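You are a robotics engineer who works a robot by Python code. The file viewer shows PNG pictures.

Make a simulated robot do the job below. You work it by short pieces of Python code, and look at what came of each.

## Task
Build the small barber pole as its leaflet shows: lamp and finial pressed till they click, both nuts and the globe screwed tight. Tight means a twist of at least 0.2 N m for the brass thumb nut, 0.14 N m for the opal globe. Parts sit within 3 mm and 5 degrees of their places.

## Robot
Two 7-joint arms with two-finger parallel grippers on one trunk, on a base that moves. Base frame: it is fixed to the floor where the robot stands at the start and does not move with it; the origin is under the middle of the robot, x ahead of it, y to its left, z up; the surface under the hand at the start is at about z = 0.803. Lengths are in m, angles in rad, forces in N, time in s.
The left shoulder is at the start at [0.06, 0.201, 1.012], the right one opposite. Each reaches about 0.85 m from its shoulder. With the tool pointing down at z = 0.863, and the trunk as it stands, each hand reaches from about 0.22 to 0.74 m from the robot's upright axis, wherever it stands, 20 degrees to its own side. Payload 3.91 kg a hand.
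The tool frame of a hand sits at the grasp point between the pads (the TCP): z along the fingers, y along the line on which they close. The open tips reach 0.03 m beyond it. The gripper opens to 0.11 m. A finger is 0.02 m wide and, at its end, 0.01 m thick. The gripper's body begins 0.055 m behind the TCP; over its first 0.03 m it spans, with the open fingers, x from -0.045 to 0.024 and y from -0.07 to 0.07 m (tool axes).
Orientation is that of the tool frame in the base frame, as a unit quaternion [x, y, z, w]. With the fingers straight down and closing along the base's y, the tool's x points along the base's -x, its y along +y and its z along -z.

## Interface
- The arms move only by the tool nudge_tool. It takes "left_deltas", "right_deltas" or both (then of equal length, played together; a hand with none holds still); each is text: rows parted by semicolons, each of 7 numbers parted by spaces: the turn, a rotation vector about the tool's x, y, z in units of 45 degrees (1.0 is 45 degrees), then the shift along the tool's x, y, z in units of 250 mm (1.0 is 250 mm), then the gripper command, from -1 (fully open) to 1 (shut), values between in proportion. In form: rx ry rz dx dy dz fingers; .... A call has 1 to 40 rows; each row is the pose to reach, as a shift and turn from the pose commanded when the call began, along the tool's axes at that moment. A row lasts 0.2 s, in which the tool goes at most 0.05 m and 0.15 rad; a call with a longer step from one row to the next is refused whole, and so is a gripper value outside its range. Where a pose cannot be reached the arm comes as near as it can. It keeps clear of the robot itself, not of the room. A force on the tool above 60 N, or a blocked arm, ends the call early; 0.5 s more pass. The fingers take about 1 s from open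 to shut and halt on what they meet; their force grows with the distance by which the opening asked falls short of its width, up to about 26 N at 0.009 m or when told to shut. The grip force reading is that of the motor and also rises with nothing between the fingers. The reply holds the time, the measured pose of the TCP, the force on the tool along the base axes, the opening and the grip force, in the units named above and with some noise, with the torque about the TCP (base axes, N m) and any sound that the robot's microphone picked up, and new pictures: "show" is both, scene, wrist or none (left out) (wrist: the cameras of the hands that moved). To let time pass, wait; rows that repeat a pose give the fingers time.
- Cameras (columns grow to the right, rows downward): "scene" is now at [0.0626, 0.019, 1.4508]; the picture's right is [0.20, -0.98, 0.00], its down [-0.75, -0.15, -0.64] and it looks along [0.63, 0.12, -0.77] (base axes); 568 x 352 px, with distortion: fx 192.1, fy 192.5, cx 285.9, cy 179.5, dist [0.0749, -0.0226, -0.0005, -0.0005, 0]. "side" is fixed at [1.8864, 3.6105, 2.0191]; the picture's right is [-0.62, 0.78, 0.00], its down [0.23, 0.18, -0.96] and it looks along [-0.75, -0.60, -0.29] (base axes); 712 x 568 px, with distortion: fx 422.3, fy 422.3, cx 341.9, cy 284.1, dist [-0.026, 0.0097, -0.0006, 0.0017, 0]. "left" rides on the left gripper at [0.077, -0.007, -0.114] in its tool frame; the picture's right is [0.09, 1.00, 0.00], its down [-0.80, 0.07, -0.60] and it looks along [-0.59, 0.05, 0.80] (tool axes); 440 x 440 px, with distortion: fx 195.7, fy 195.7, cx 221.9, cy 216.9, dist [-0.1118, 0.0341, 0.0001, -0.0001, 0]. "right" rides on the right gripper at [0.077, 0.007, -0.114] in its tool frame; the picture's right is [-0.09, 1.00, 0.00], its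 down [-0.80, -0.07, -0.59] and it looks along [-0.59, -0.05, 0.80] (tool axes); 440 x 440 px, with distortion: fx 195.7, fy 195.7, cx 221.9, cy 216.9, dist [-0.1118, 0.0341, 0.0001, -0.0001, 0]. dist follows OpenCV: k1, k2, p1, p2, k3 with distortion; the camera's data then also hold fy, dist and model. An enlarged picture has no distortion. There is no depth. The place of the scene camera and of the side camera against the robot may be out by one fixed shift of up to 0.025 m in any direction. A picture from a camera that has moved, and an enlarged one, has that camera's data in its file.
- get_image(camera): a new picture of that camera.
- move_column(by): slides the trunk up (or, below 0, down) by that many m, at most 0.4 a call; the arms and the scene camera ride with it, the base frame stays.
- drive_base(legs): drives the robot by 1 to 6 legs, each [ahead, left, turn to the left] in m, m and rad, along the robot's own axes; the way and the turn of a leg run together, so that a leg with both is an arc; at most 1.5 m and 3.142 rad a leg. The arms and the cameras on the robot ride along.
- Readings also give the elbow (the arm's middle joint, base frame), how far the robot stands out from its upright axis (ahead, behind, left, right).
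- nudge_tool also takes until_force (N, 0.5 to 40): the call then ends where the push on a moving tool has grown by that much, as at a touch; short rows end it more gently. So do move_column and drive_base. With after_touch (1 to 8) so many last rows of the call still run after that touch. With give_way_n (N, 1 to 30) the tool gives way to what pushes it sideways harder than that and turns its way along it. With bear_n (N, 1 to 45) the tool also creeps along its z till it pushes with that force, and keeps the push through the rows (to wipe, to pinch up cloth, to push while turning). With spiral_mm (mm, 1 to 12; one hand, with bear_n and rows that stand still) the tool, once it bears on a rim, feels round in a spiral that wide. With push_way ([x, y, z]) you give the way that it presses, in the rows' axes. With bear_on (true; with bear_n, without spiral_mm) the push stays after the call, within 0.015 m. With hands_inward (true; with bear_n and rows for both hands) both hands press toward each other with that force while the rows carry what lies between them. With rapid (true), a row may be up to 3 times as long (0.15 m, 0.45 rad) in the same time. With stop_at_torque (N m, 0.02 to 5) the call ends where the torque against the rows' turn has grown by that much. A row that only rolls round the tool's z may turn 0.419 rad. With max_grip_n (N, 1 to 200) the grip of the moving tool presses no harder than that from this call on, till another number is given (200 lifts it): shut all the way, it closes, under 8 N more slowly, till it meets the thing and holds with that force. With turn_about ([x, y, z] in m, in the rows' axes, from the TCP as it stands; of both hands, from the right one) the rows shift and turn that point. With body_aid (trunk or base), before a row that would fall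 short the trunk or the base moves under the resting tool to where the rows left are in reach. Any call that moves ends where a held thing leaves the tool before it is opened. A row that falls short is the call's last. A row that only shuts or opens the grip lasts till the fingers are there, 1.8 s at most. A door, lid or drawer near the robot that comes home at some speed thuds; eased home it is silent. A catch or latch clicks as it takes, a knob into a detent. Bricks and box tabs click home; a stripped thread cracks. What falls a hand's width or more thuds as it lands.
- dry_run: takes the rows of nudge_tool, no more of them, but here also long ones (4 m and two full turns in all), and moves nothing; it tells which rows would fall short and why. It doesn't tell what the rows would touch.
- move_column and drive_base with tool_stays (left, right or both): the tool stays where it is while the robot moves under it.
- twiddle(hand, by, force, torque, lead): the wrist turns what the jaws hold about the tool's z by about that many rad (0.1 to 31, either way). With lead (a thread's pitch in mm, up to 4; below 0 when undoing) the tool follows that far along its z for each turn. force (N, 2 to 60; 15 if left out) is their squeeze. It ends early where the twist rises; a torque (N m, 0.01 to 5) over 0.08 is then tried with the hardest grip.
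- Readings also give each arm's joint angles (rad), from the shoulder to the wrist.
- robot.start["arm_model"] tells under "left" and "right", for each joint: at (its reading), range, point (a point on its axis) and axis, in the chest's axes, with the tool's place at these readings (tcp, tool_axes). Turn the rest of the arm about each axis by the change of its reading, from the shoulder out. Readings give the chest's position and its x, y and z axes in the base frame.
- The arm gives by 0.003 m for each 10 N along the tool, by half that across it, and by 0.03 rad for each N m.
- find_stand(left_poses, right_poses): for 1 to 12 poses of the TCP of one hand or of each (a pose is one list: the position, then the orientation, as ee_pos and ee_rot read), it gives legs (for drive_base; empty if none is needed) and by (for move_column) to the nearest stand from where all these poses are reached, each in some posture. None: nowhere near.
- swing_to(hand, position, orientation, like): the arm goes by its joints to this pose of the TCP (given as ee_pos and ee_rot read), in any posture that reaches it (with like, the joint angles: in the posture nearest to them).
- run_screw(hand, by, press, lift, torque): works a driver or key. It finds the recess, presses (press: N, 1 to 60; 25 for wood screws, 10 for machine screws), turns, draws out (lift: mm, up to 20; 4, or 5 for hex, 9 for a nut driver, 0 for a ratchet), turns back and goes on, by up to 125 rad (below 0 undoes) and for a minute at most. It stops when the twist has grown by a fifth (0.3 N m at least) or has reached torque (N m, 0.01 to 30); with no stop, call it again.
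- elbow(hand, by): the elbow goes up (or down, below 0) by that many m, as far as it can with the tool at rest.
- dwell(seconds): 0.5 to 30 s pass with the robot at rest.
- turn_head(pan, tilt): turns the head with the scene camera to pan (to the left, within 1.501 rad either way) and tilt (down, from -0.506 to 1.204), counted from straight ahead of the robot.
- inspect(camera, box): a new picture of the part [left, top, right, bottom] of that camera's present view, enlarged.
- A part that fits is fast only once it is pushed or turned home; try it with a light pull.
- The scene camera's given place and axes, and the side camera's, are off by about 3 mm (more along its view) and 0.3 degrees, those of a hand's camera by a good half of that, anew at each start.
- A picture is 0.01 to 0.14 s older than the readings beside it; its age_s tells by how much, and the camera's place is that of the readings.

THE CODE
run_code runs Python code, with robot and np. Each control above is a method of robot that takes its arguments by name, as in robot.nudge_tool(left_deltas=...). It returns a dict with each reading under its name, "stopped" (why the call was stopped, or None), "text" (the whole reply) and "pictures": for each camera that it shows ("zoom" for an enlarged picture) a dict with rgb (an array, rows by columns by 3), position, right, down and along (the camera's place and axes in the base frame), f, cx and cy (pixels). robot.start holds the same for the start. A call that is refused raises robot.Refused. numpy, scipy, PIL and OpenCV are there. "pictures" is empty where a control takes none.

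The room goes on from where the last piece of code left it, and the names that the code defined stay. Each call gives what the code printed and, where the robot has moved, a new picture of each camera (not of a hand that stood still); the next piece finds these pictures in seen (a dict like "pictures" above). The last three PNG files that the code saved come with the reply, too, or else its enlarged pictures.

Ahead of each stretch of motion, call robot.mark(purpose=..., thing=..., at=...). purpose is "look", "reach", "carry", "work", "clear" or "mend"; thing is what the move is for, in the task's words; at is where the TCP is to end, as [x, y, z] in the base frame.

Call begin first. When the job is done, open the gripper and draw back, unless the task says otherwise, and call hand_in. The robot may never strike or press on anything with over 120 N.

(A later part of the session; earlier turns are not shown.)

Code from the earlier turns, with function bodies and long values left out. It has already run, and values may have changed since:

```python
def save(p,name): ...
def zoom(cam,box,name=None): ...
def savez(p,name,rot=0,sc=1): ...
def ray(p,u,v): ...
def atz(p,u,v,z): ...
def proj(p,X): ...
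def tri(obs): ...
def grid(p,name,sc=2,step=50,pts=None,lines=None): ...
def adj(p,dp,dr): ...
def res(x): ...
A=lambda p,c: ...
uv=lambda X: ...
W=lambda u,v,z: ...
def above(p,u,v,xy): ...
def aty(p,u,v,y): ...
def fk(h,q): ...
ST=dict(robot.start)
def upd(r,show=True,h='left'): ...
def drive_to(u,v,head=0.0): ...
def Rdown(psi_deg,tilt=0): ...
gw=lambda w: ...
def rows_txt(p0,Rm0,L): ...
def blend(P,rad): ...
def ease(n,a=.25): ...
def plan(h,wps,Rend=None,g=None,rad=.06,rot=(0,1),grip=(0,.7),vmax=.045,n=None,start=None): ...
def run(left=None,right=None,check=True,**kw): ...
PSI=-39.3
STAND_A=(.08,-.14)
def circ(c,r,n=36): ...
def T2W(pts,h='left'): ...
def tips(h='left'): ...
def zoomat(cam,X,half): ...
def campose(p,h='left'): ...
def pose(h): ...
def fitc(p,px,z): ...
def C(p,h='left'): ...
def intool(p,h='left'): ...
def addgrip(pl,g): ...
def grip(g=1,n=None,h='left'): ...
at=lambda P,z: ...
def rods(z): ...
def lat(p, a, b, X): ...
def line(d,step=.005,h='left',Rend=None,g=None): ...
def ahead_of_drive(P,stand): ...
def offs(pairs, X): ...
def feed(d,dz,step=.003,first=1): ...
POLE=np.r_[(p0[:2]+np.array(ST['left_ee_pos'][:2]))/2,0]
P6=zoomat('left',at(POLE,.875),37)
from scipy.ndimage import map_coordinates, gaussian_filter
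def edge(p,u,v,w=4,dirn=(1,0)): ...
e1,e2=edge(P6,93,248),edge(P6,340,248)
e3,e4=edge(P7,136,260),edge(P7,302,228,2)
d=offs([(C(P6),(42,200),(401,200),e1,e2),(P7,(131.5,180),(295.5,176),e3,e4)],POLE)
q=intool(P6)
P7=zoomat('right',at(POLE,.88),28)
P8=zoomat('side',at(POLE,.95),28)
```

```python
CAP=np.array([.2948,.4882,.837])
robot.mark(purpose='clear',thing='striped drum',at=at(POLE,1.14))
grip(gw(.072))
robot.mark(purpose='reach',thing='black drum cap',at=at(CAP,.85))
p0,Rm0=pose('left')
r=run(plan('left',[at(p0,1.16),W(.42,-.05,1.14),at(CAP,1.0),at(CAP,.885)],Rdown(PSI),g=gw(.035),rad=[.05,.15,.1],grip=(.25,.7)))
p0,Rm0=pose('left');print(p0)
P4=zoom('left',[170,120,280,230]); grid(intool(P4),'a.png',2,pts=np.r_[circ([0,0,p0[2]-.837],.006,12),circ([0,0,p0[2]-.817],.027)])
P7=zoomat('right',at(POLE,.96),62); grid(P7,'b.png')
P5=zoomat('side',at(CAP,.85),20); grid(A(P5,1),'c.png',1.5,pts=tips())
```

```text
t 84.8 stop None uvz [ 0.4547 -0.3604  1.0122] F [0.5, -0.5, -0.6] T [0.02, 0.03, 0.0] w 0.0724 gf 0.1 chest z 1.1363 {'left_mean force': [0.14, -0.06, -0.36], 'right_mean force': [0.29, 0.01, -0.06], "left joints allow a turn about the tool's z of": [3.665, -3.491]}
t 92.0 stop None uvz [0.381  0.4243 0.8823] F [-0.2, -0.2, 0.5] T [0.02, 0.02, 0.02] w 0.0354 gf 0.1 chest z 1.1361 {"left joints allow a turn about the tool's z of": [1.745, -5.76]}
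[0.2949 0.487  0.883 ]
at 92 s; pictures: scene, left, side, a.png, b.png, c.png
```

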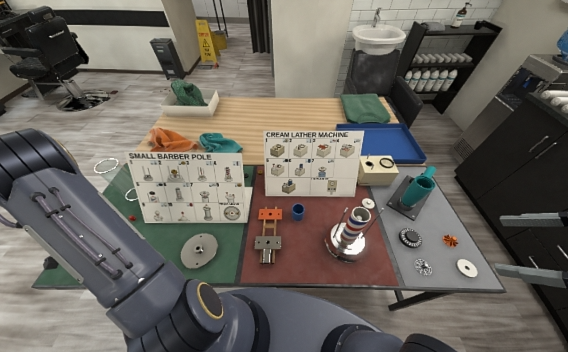

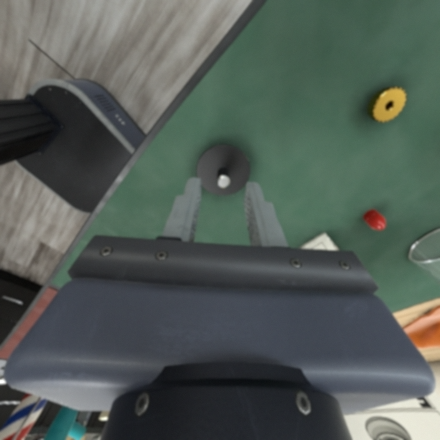

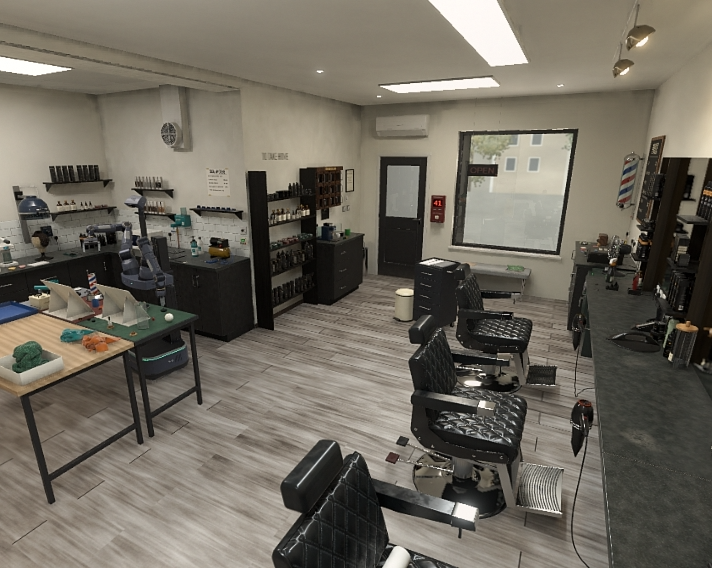

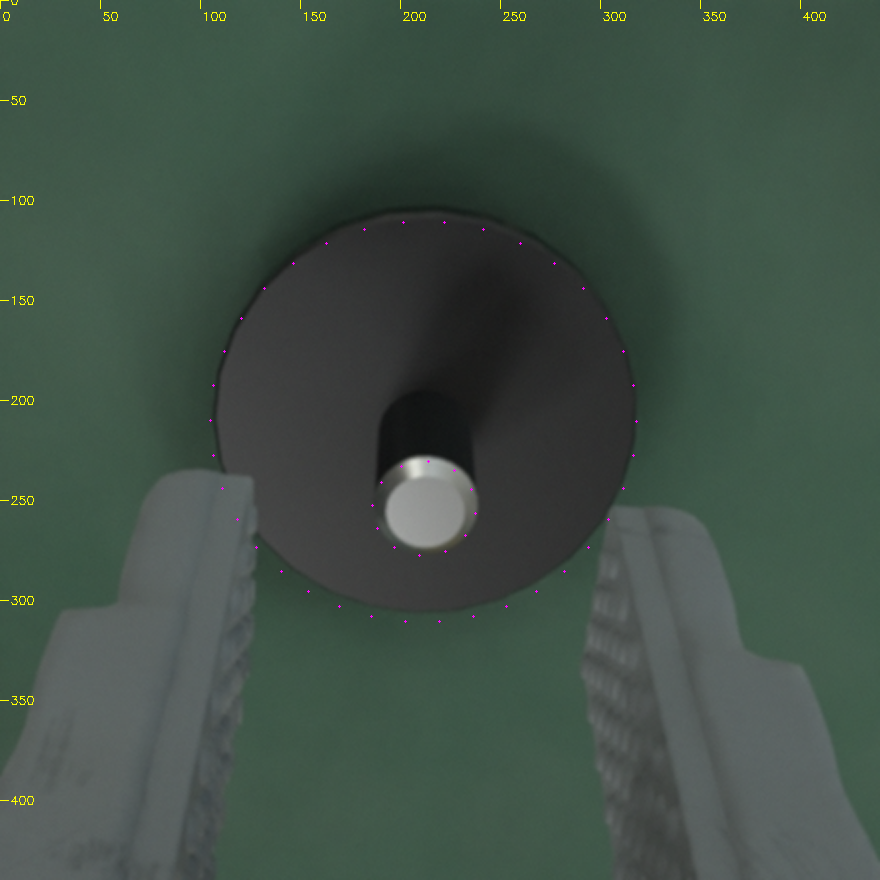

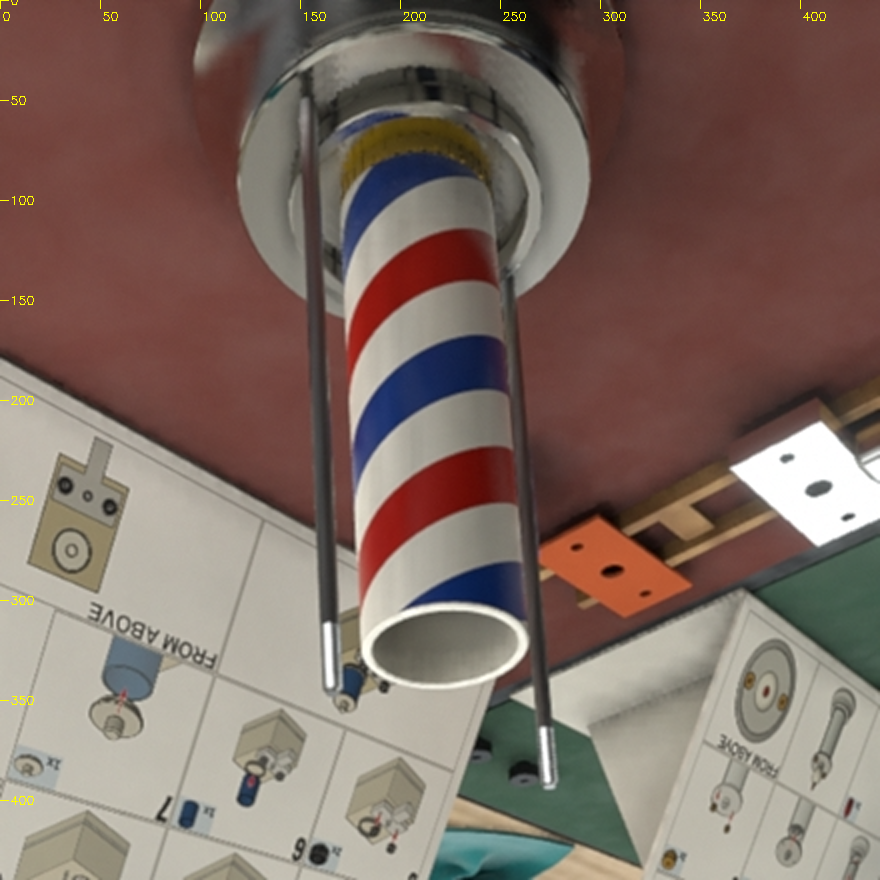

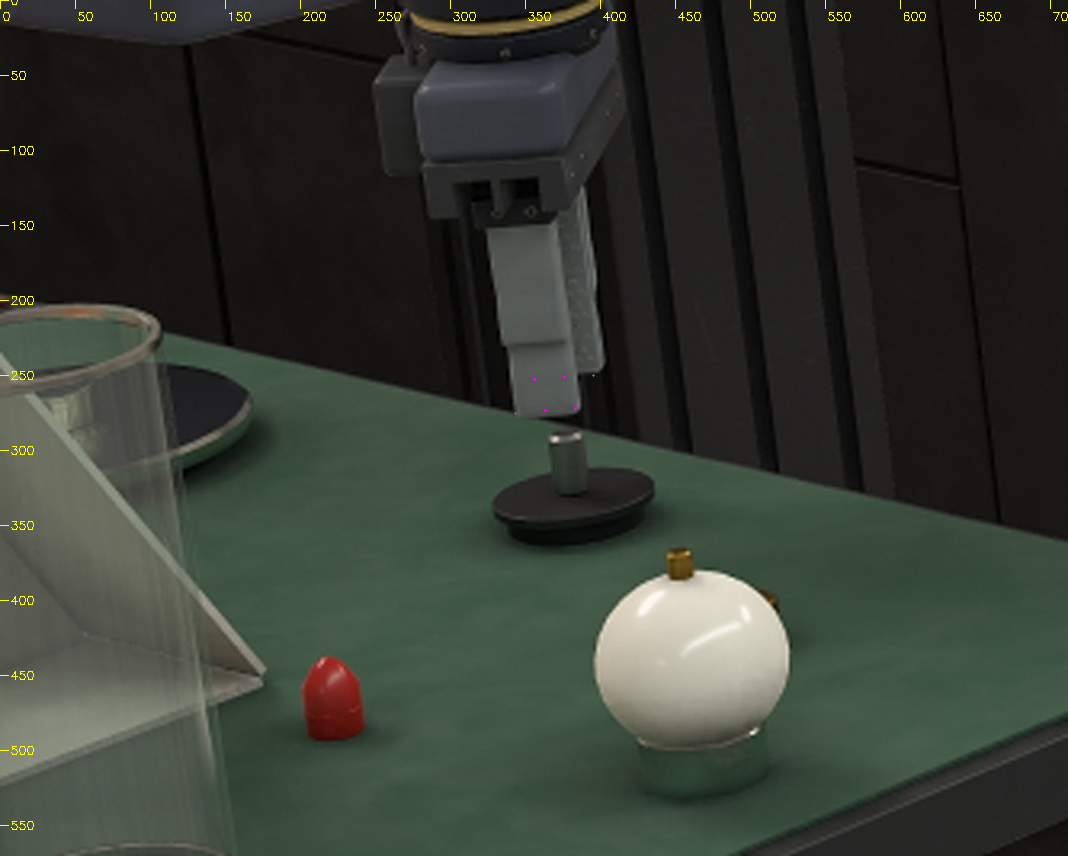

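```python
PDRUM=P7
c=fitc(intool(P4),[(108,206),(212,105.5),(317,206),(212,305.5)],p0[2]-.818);print(c)
tgt=p0+Rm0@[c[0],c[1],0]
r=run(plan('left',[at(tgt,.8525)],vmax=.014))
assert abs(ST['left_force'][2])<2.5
grip(1,18);ZCAP=pose('left')[0][2]
assert .008<ST['left_gripper_width']<.015
robot.mark(purpose='carry',thing='black drum cap',at=at(POLE,1.07))
p0,Rm0=pose('left')
r=run(plan('left',[at(p0,1.0),W(.42,-.05,1.15),at(POLE,1.165),at(POLE,1.09)],Rdown(PSI),rad=[.1,.15,.05]))
print(pose('left'))
P6=zoom('left',[170,120,280,230]); grid(intool(P6),'a.png',2)
P7=zoomat('right',at(POLE,1.04),28); grid(P7,'b.png')
P8=zoomat('side',at(POLE,1.04),20); grid(A(P8,1),'c.png',1.5)
```

```text
[0.0018 0.0002 0.0264]
t 93.0 stop None uvz [0.3802 0.4248 0.8523] F [0.6, -0.3, 0.1] T [0.01, 0.0, -0.02] w 0.0354 gf 0.0 chest z 1.1361 {"left joints allow a turn about the tool's z of": [1.745, -5.76]}
t 94.8 stop None uvz [0.3792 0.4255 0.8535] F [-0.4, -0.3, 0.5] T [0.03, -0.05, -0.01] w 0.0107 gf 15.6 chest z 1.1361 {'left_mean force': [0.03, 0.02, 0.33], 'right_mean force': [-0.04, 0.1, -0.02], "left joints allow a turn about the tool's z of": [1.745, -5.76]}
t 101.9 stop None uvz [ 0.4527 -0.3576  1.091 ] F [-0.4, 0.0, -0.7] T [0.0, 0.01, -0.02] w 0.0107 gf 15.4 chest z 1.1367 {"left joints allow a turn about the tool's z of": [3.665, -3.491]}
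(array([ 0.5111, -0.2693,  1.0904]), array([[-0.7699,  0.6382, -0.0016],
       [ 0.6382,  0.7699, -0.0022],
       [-0.0002, -0.0027, -1.    ]]))
at 102 s; pictures: scene, left, side, a.png, b.png, c.png
```

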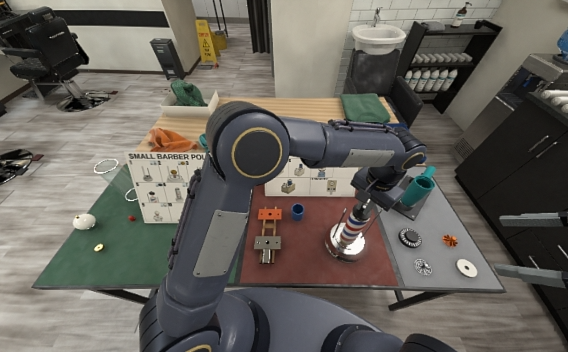

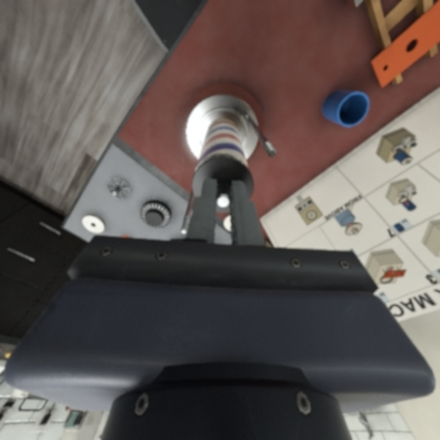

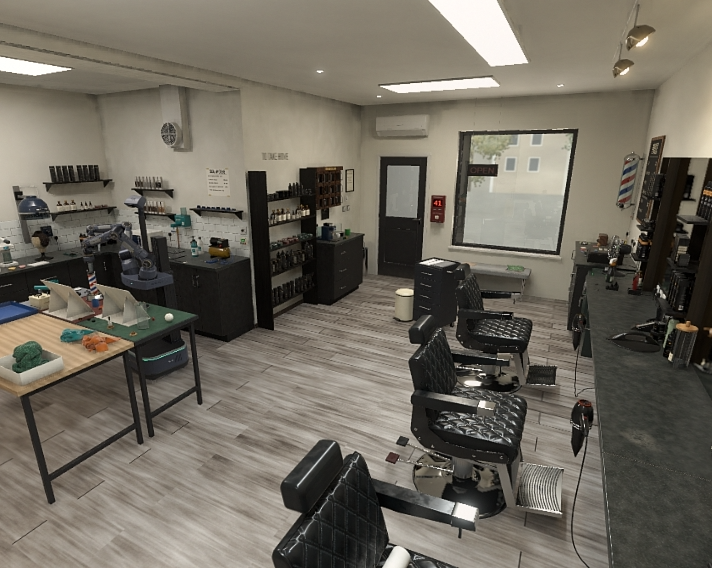

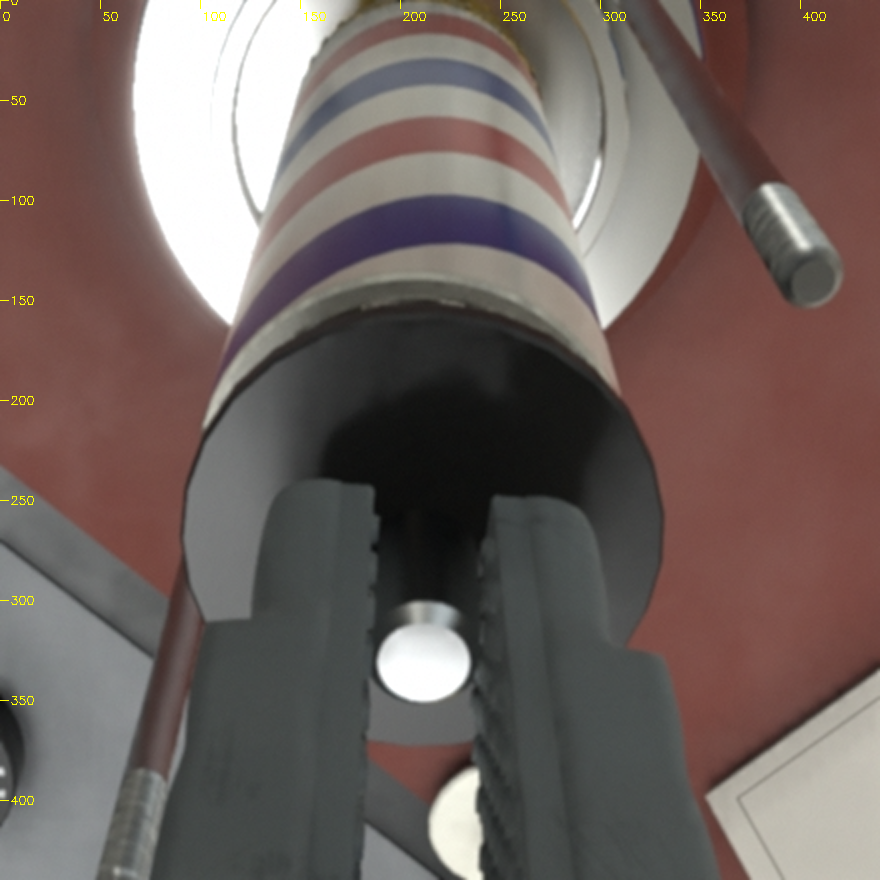

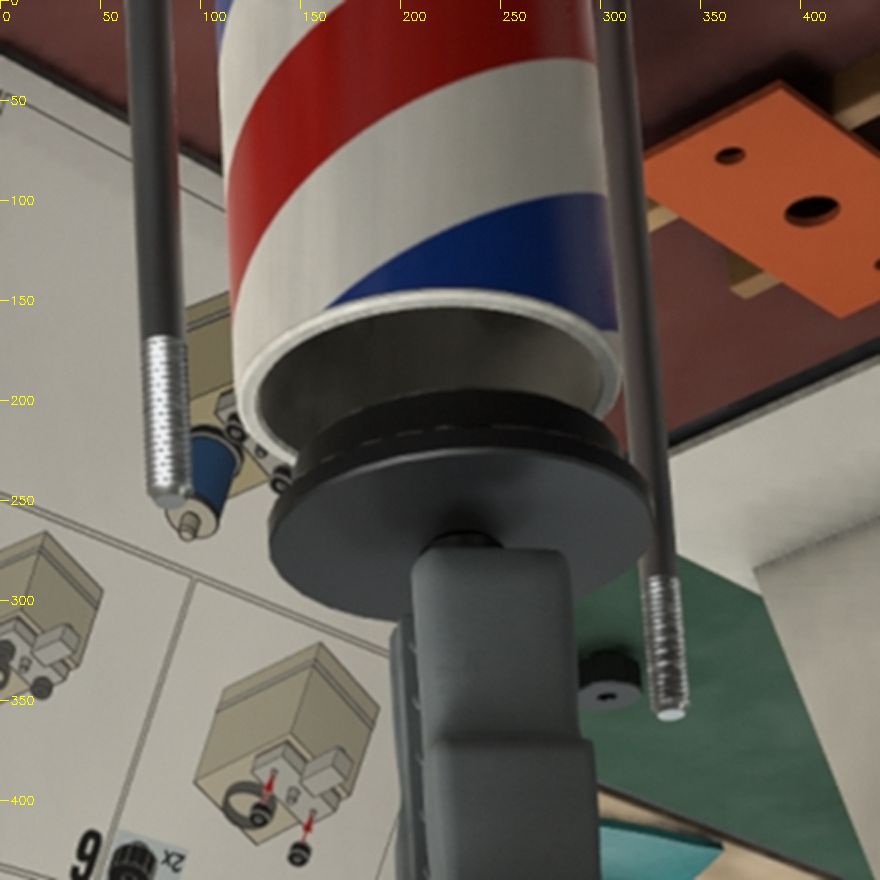

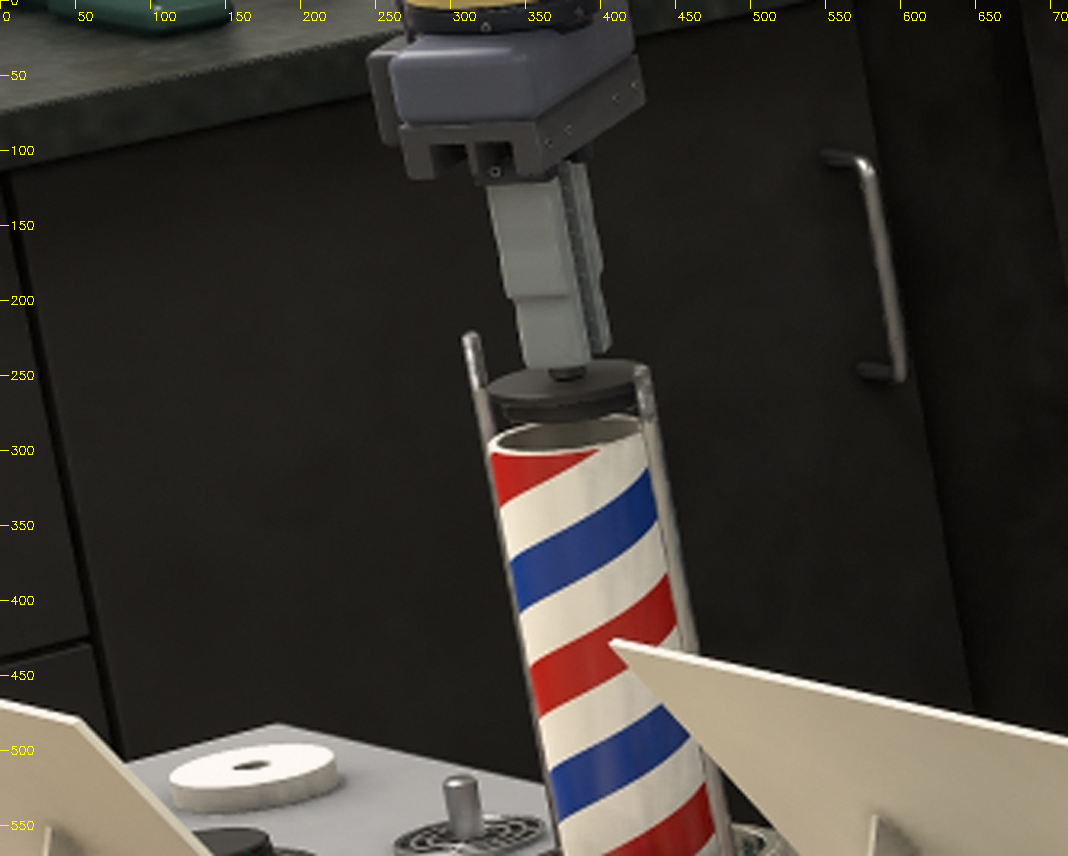

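```python
p0,Rm0=pose('left');q=intool(P6)
ccap=fitc(q,[(92.5,262),(331,262),(212,157),(210,372),(130,190),(296,190)],.0345);print('cap',ccap)
e1,e2=edge(P6,118,155),edge(P6,299,155);print(e1,e2)
ld=lat(q,e1,e2,np.zeros(3));print('drum in tool',ld, fitc(q,[(212,136),(150,151),(270,152),(117,183)],p0[2]-1.032))
t=lat(P7,(118,198),(311.5,190),POLE);h=lat(P7,(134.5,270),(326.5,262),POLE);print(t,h)
N=np.array([(Rm0@[0,1,0])[:2],t[2]]);dd=[-ld[0]-ccap[1],t[0]-h[0]];print(dd)
d=np.r_[np.linalg.solve(N,dd),0];print(d,Rm0.T@d)
print('rodL',uv(atz(C(P6),406.5,140,1.0635)))
PROD_R=P7
```

```text
cap [ 0.0006 -0.      0.0261]
(np.float64(117.8), np.float64(155.0)) (np.float64(297.9), np.float64(155.0))
drum in tool (np.float64(0.00082), np.float64(0.02591), array([-0.0996, -0.995 ])) [-0.0036 -0.0001  0.0271]
(np.float64(-0.00187), np.float64(0.0274), array([-0.8801,  0.4747])) (np.float64(0.00118), np.float64(0.02684), array([-0.8801,  0.4747]))
[np.float64(-0.0008183061826555108), np.float64(-0.0030499999999999998)]
[ 0.002  -0.0027  0.    ] [-0.0033 -0.0008  0.    ]
rodL [ 0.455  -0.3103  1.0635]
at 102 s; pictures: none, as the robot has not moved
```

```python
d=Rm0@[-.0033,-.0004,0];d[2]=0
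r=run(feed(d,.027,.002,first=2),until_force=3)
print(pose('left')[0])
P7=zoomat('right',at(POLE,1.04),28); grid(P7,'b.png')
P8=zoomat('side',at(POLE,1.04),20); grid(A(P8,1),'c.png',1.5)
```

```text
t 104.7 stop stopped in row 12 (left hand): the force on the tool changed by as much as was asked; the commanded pose now lies on the row's line, as far along as the tool got uvz [ 0.4553 -0.362   1.0724] F [0.0, -0.4, -1.0] T [0.03, 0.01, 0.0] w 0.0107 gf 15.8 chest z 1.1367 {"left joints allow a turn about the tool's z of": [3.665, -3.491], 'stopped in row 12 (left hand)': "the force on the tool changed by as much as was asked; the commanded pose now lies on the row's line, as far along as the tool got"}
[ 0.5136 -0.2734  1.0726]
at 105 s; pictures: scene, left, side, b.png, c.png
```

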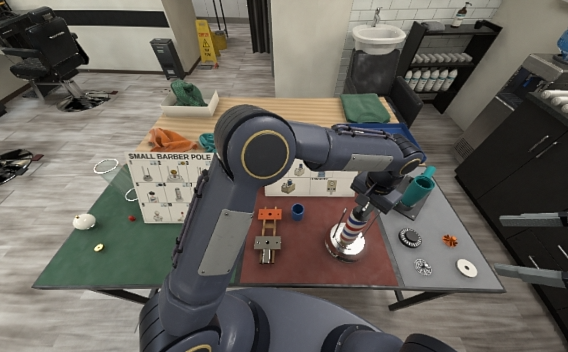

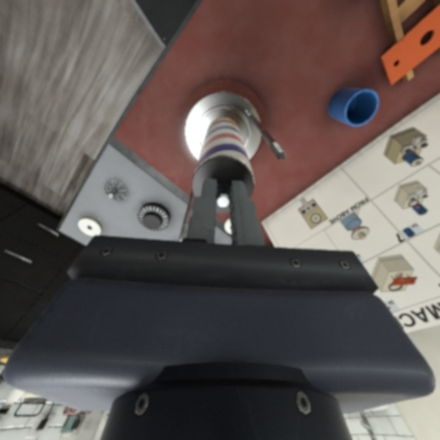

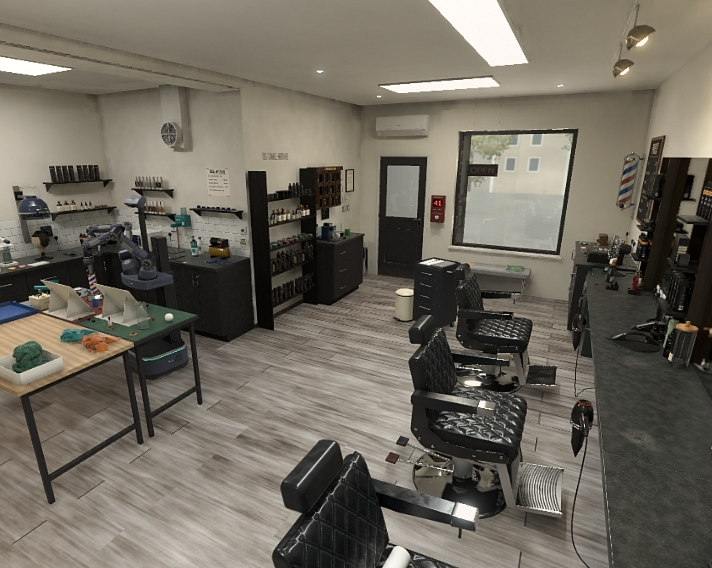

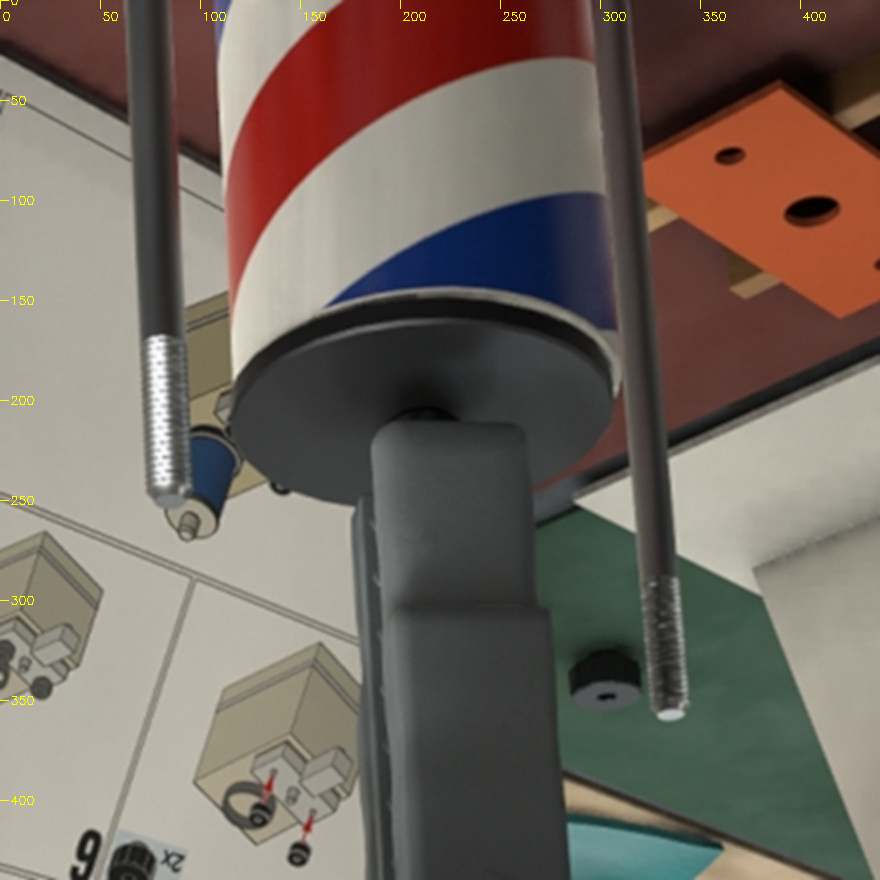

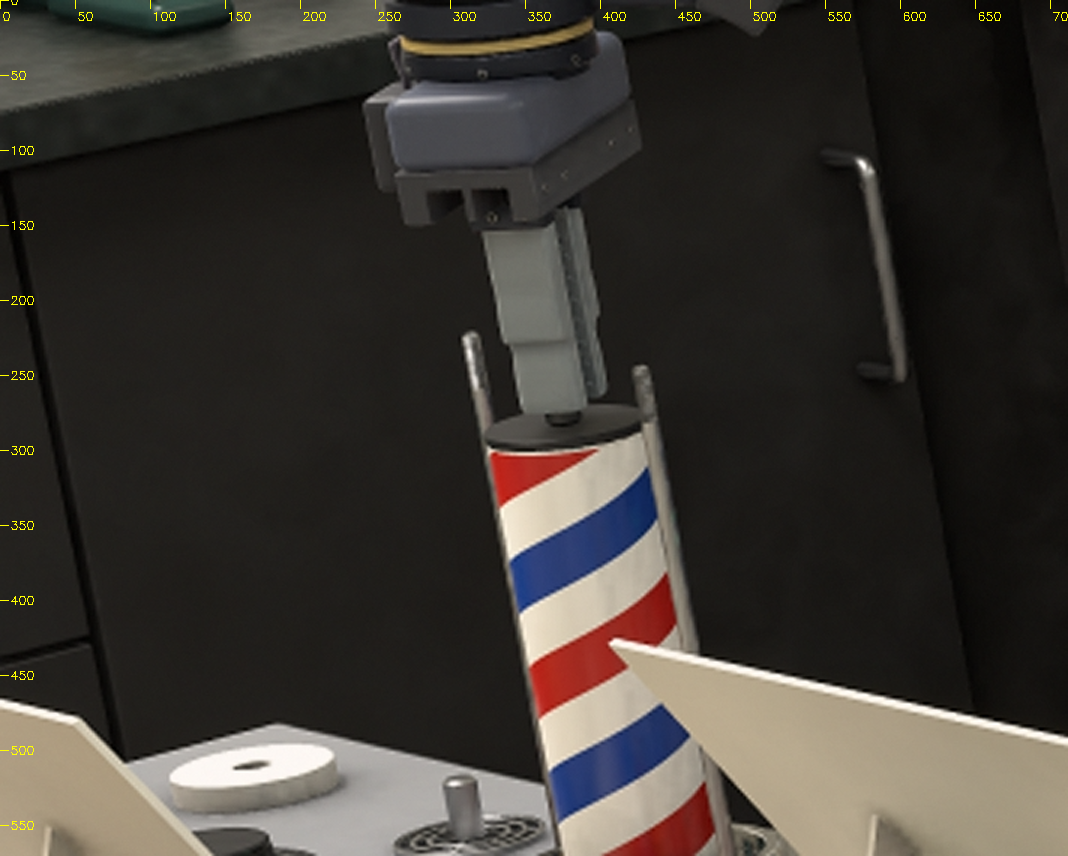

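```python
GLASS=W(.683,.567,.990);STAND_G=(.14,.11)
robot.mark(purpose='clear',thing='black drum cap',at=at(POLE,1.14))
grip(gw(.032))
robot.mark(purpose='reach',thing='glass tube',at=at(GLASS,.97))
p0,Rm0=pose('left');pre=ahead_of_drive(GLASS,STAND_G)
r=run(plan('left',[at(p0,1.16),at(pre,1.14)],Rdown(PSI),g=gw(.106),rad=.05,grip=(.2,.8),vmax=.042))
P7=zoomat('right',at(POLE,1.04),28); grid(P7,'c.png');PCAPR=P7
PCAPS=zoomat('scene',at(POLE,1.0),47)
drive_to(*STAND_G)
PGb=zoomat('left',at(GLASS,.95),60);grid(C(PGb),'a.png',pts=circ(GLASS,.0385))
grid(PCAPS,'b.png')
```

```text
t 105.2 stop None uvz [ 0.456  -0.3629  1.0725] F [0.3, 0.1, 0.2] T [-0.01, -0.02, 0.0] w 0.0318 gf 0.2 chest z 1.1367 {'left_mean force': [-0.08, -0.17, -0.45], 'right_mean force': [-0.1, 0.06, 0.28], "left joints allow a turn about the tool's z of": [3.665, -3.491]}
t 111.1 stop None uvz [0.6228 0.3163 1.1396] F [0.6, 0.0, -0.9] T [-0.02, 0.01, 0.04] w 0.1056 gf 0.1 chest z 1.1362 {"left joints allow a turn about the tool's z of": [1.745, -4.887]}
t 113.3 stop None uvz [0.6809 0.564  1.1394] F [-0.1, -0.4, -0.2] T [-0.01, 0.02, 0.01] w 0.1056 gf 0.0 chest z 1.1363 {}
base [0.1169, 0.1344, -0.003] chest uv [0.1391 0.1095 1.1363] [1.0, -0.006, -0.0011]
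at 113 s; pictures: scene, right, left, side, c.png, a.png, b.png
```

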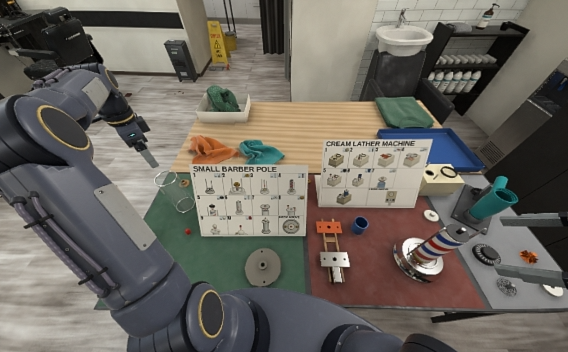

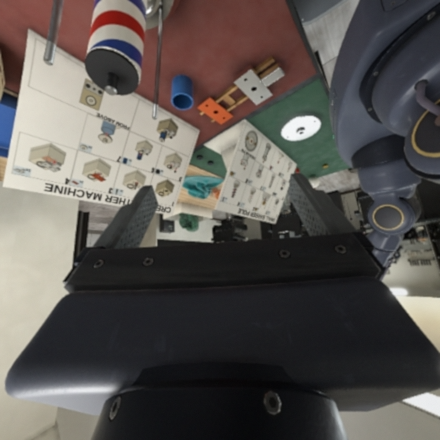

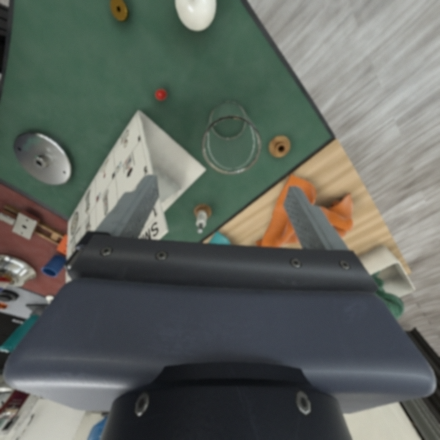

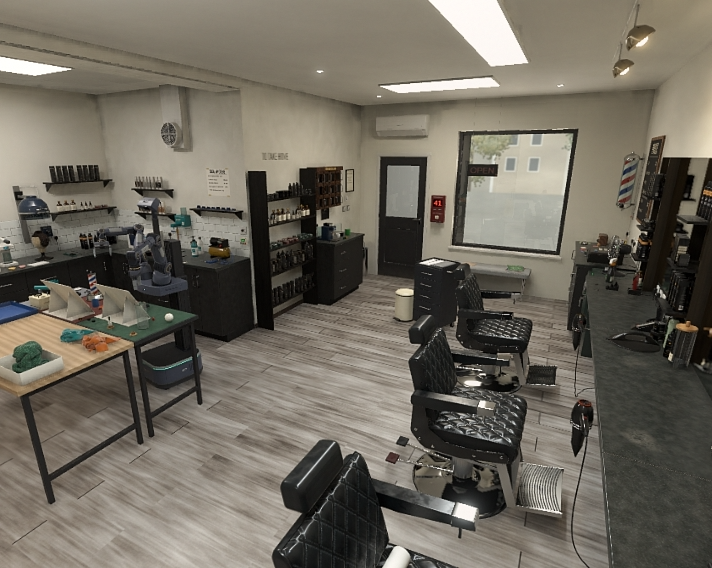

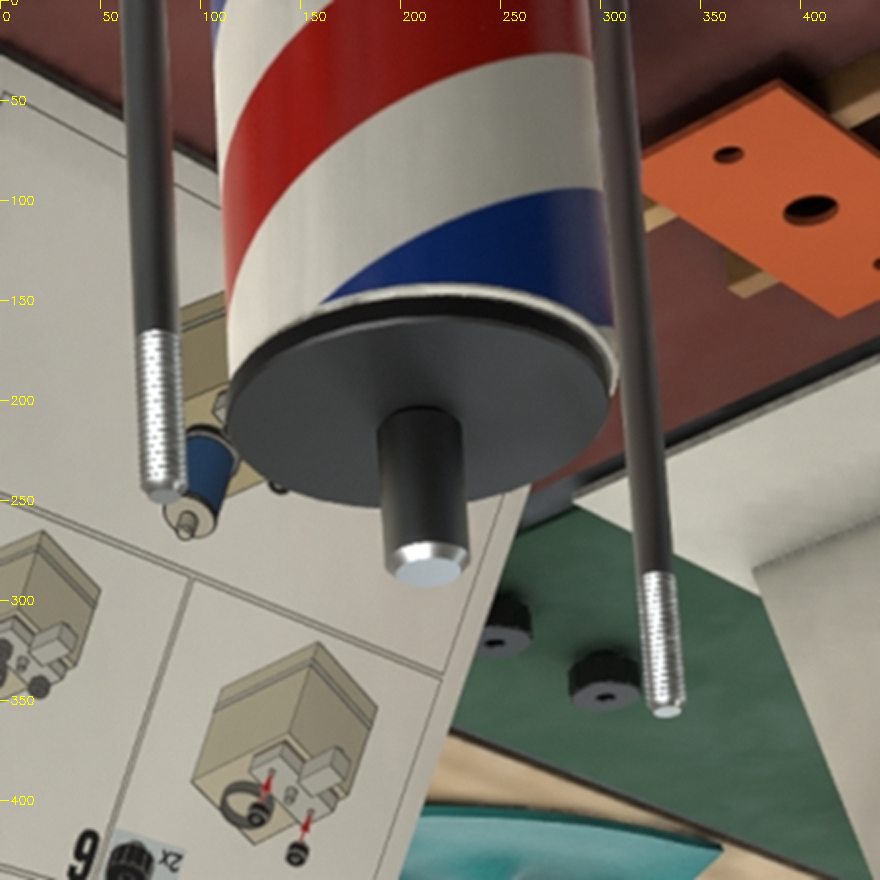

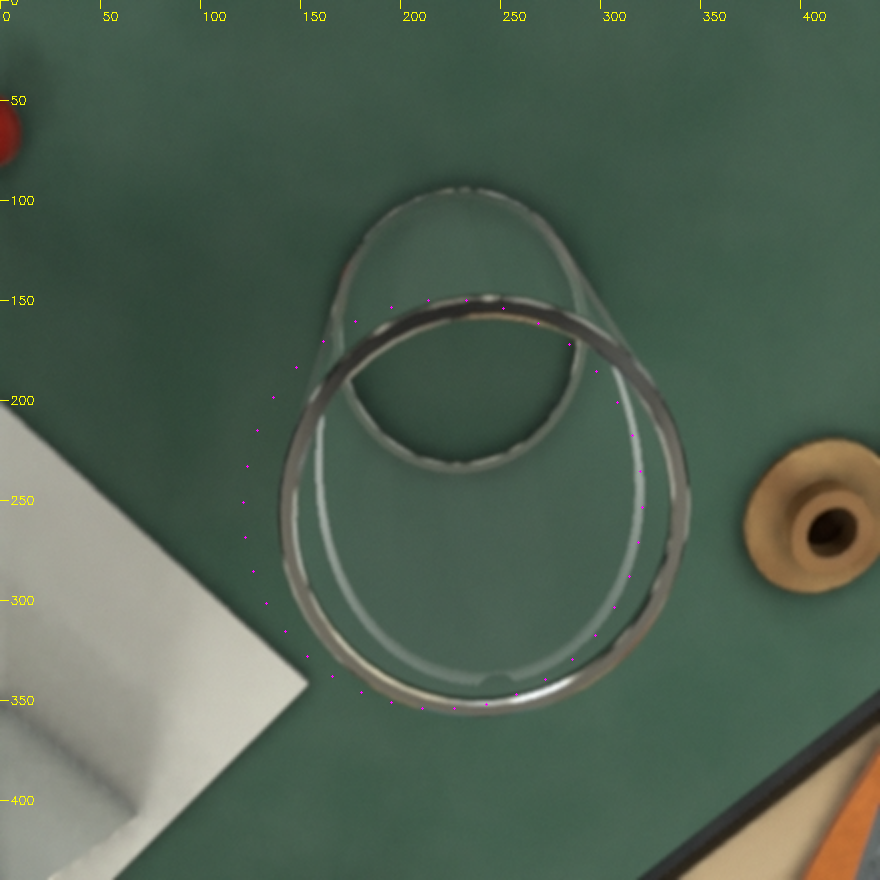

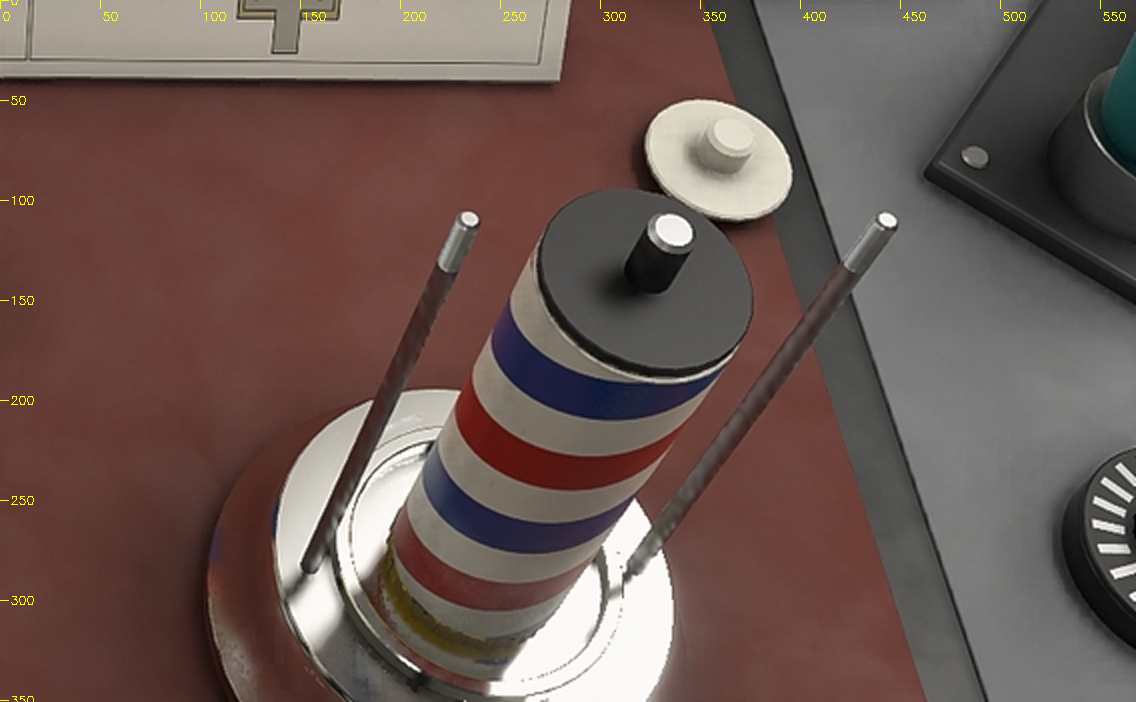

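```python
c=fitc(C(PGb),[(139,253),(242,147.5),(345,253),(242,357)],.991);print(c,uv(np.r_[c[:2],0]))
print(fitc(C(PGb),[(231,93),(166,165),(294,165),(230,236)],.808))
GLASS=np.r_[c[:2],.991]
r=run(plan('left',[at(GLASS,1.07),at(GLASS,.975)],Rdown(PSI),vmax=.03))
p0,Rm0=pose('left');print(p0,ST['left_elbow'])
P4=zoom('left',[120,90,330,300]); grid(intool(P4),'a.png',2.2,pts=np.r_[circ([0,0,p0[2]-.991],.0395),circ([0,0,p0[2]-.806],.0395)])
P5=zoomat('side',at(GLASS,.95),40); grid(A(P5,1),'b.png',1.5,pts=tips())
```

```text
[0.5709 0.6901 0.0394] [0.6887 0.5726 0.    ]
[0.5699 0.6907 0.0389]
t 115.3 stop None uvz [0.6884 0.573  0.9747] F [0.2, 0.4, 0.1] T [0.0, 0.04, -0.01] w 0.1056 gf 0.1 chest z 1.1363 {"left joints allow a turn about the tool's z of": [1.92, -4.887]}
[0.5715 0.6907 0.9745] [0.3586, 0.5334, 1.3397]
at 115 s; pictures: scene, left, side, a.png, b.png
```

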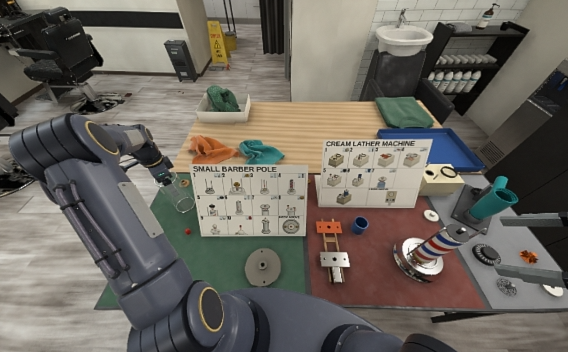

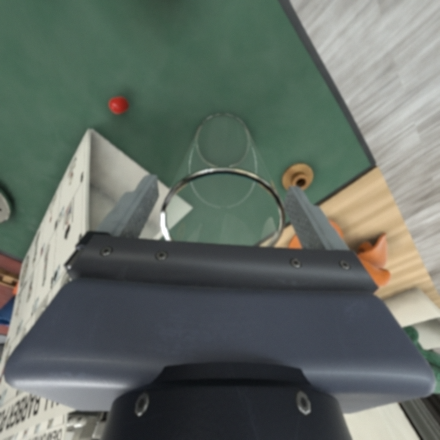

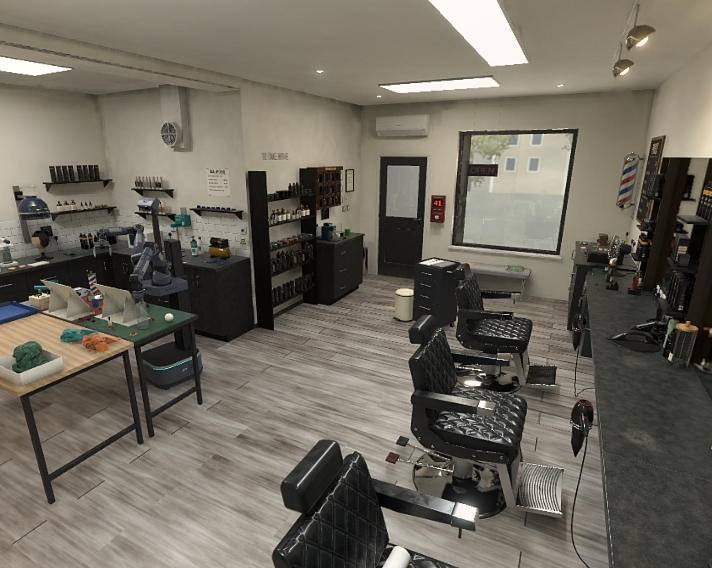

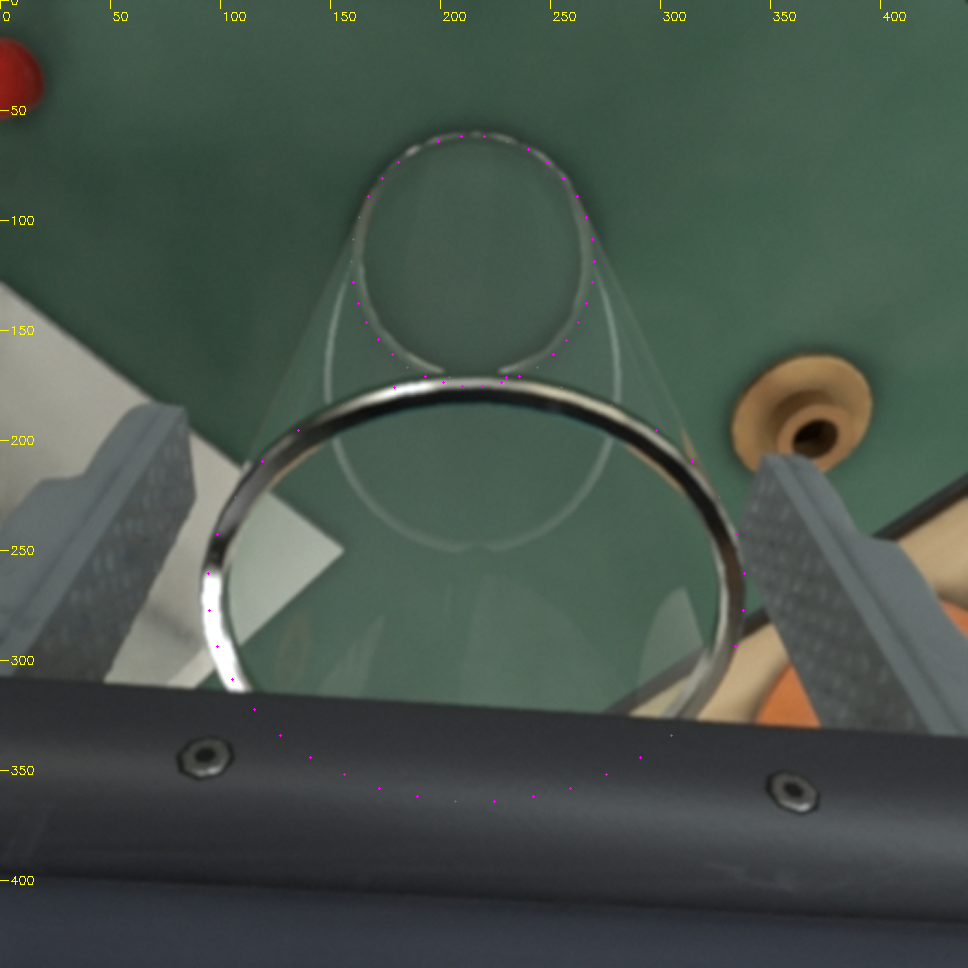

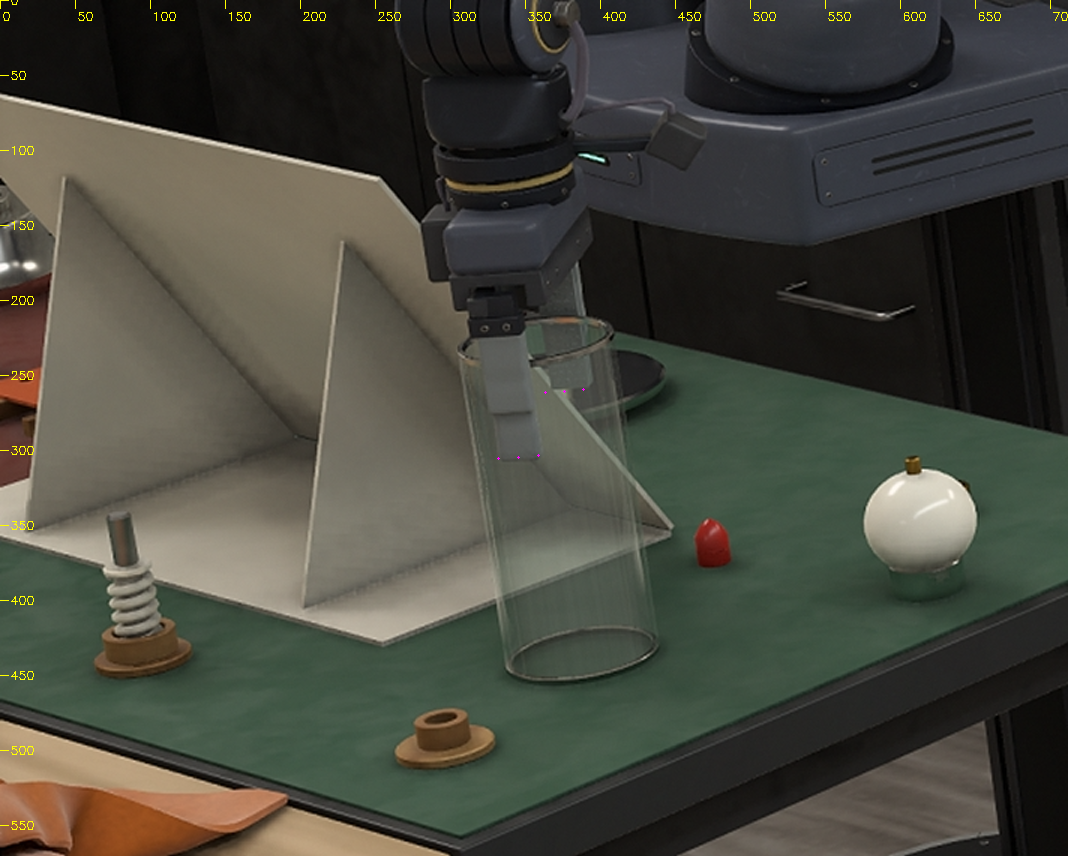

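```python
grip(1,18)
assert .072<ST['left_gripper_width']<.082
robot.mark(purpose='carry',thing='glass tube',at=at(POLE,1.025))
p0,Rm0=pose('left');ZGL=p0[2];pre=ahead_of_drive(POLE,STAND_A)
r=run(plan('left',[W(.675,.572,1.268),at(pre,1.26)],Rdown(PSI),rad=.07))
drive_to(*STAND_A)
print(pose('left'))
P4=zoom('left',[120,70,330,280]); grid(intool(P4),'a.png',2.2,pts=np.r_[circ([0,0,ZGL-.991],.0395),circ([0,0,ZGL-.806],.0395)])
P7=zoomat('right',at(POLE,1.07),50); grid(P7,'b.png')
```

```text
t 117.3 stop None uvz [0.6889 0.5733 0.9748] F [-0.4, 0.4, 0.4] T [-0.04, 0.0, 0.01] w 0.0777 gf 15.3 chest z 1.1363 {'left_mean force': [-0.02, -0.07, 0.23], 'right_mean force': [-0.09, -0.02, -0.14], "left joints allow a turn about the tool's z of": [1.92, -4.887]}
t 124.1 stop None uvz [ 0.5121 -0.1099  1.2593] F [0.0, -0.2, -1.6] T [-0.06, -0.02, 0.0] w 0.0777 gf 15.9 chest z 1.1362 {"left joints allow a turn about the tool's z of": [3.491, -2.967]}
t 126.2 stop None uvz [ 0.4542 -0.3577  1.2587] F [-0.1, -0.2, -1.5] T [0.0, 0.01, 0.01] w 0.0777 gf 15.9 chest z 1.1362 {}
base [0.1009, -0.119, -0.005] chest uv [ 0.081  -0.138   1.1362] [1.0, -0.0061, -0.0011]
(array([ 0.5133, -0.2684,  1.259 ]), array([[-0.7743,  0.6328, -0.0021],
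       [ 0.6328,  0.7743,  0.004 ],
       [ 0.0041,  0.0018, -1.    ]]))
at 126 s; pictures: scene, right, left, side, a.png, b.png
```

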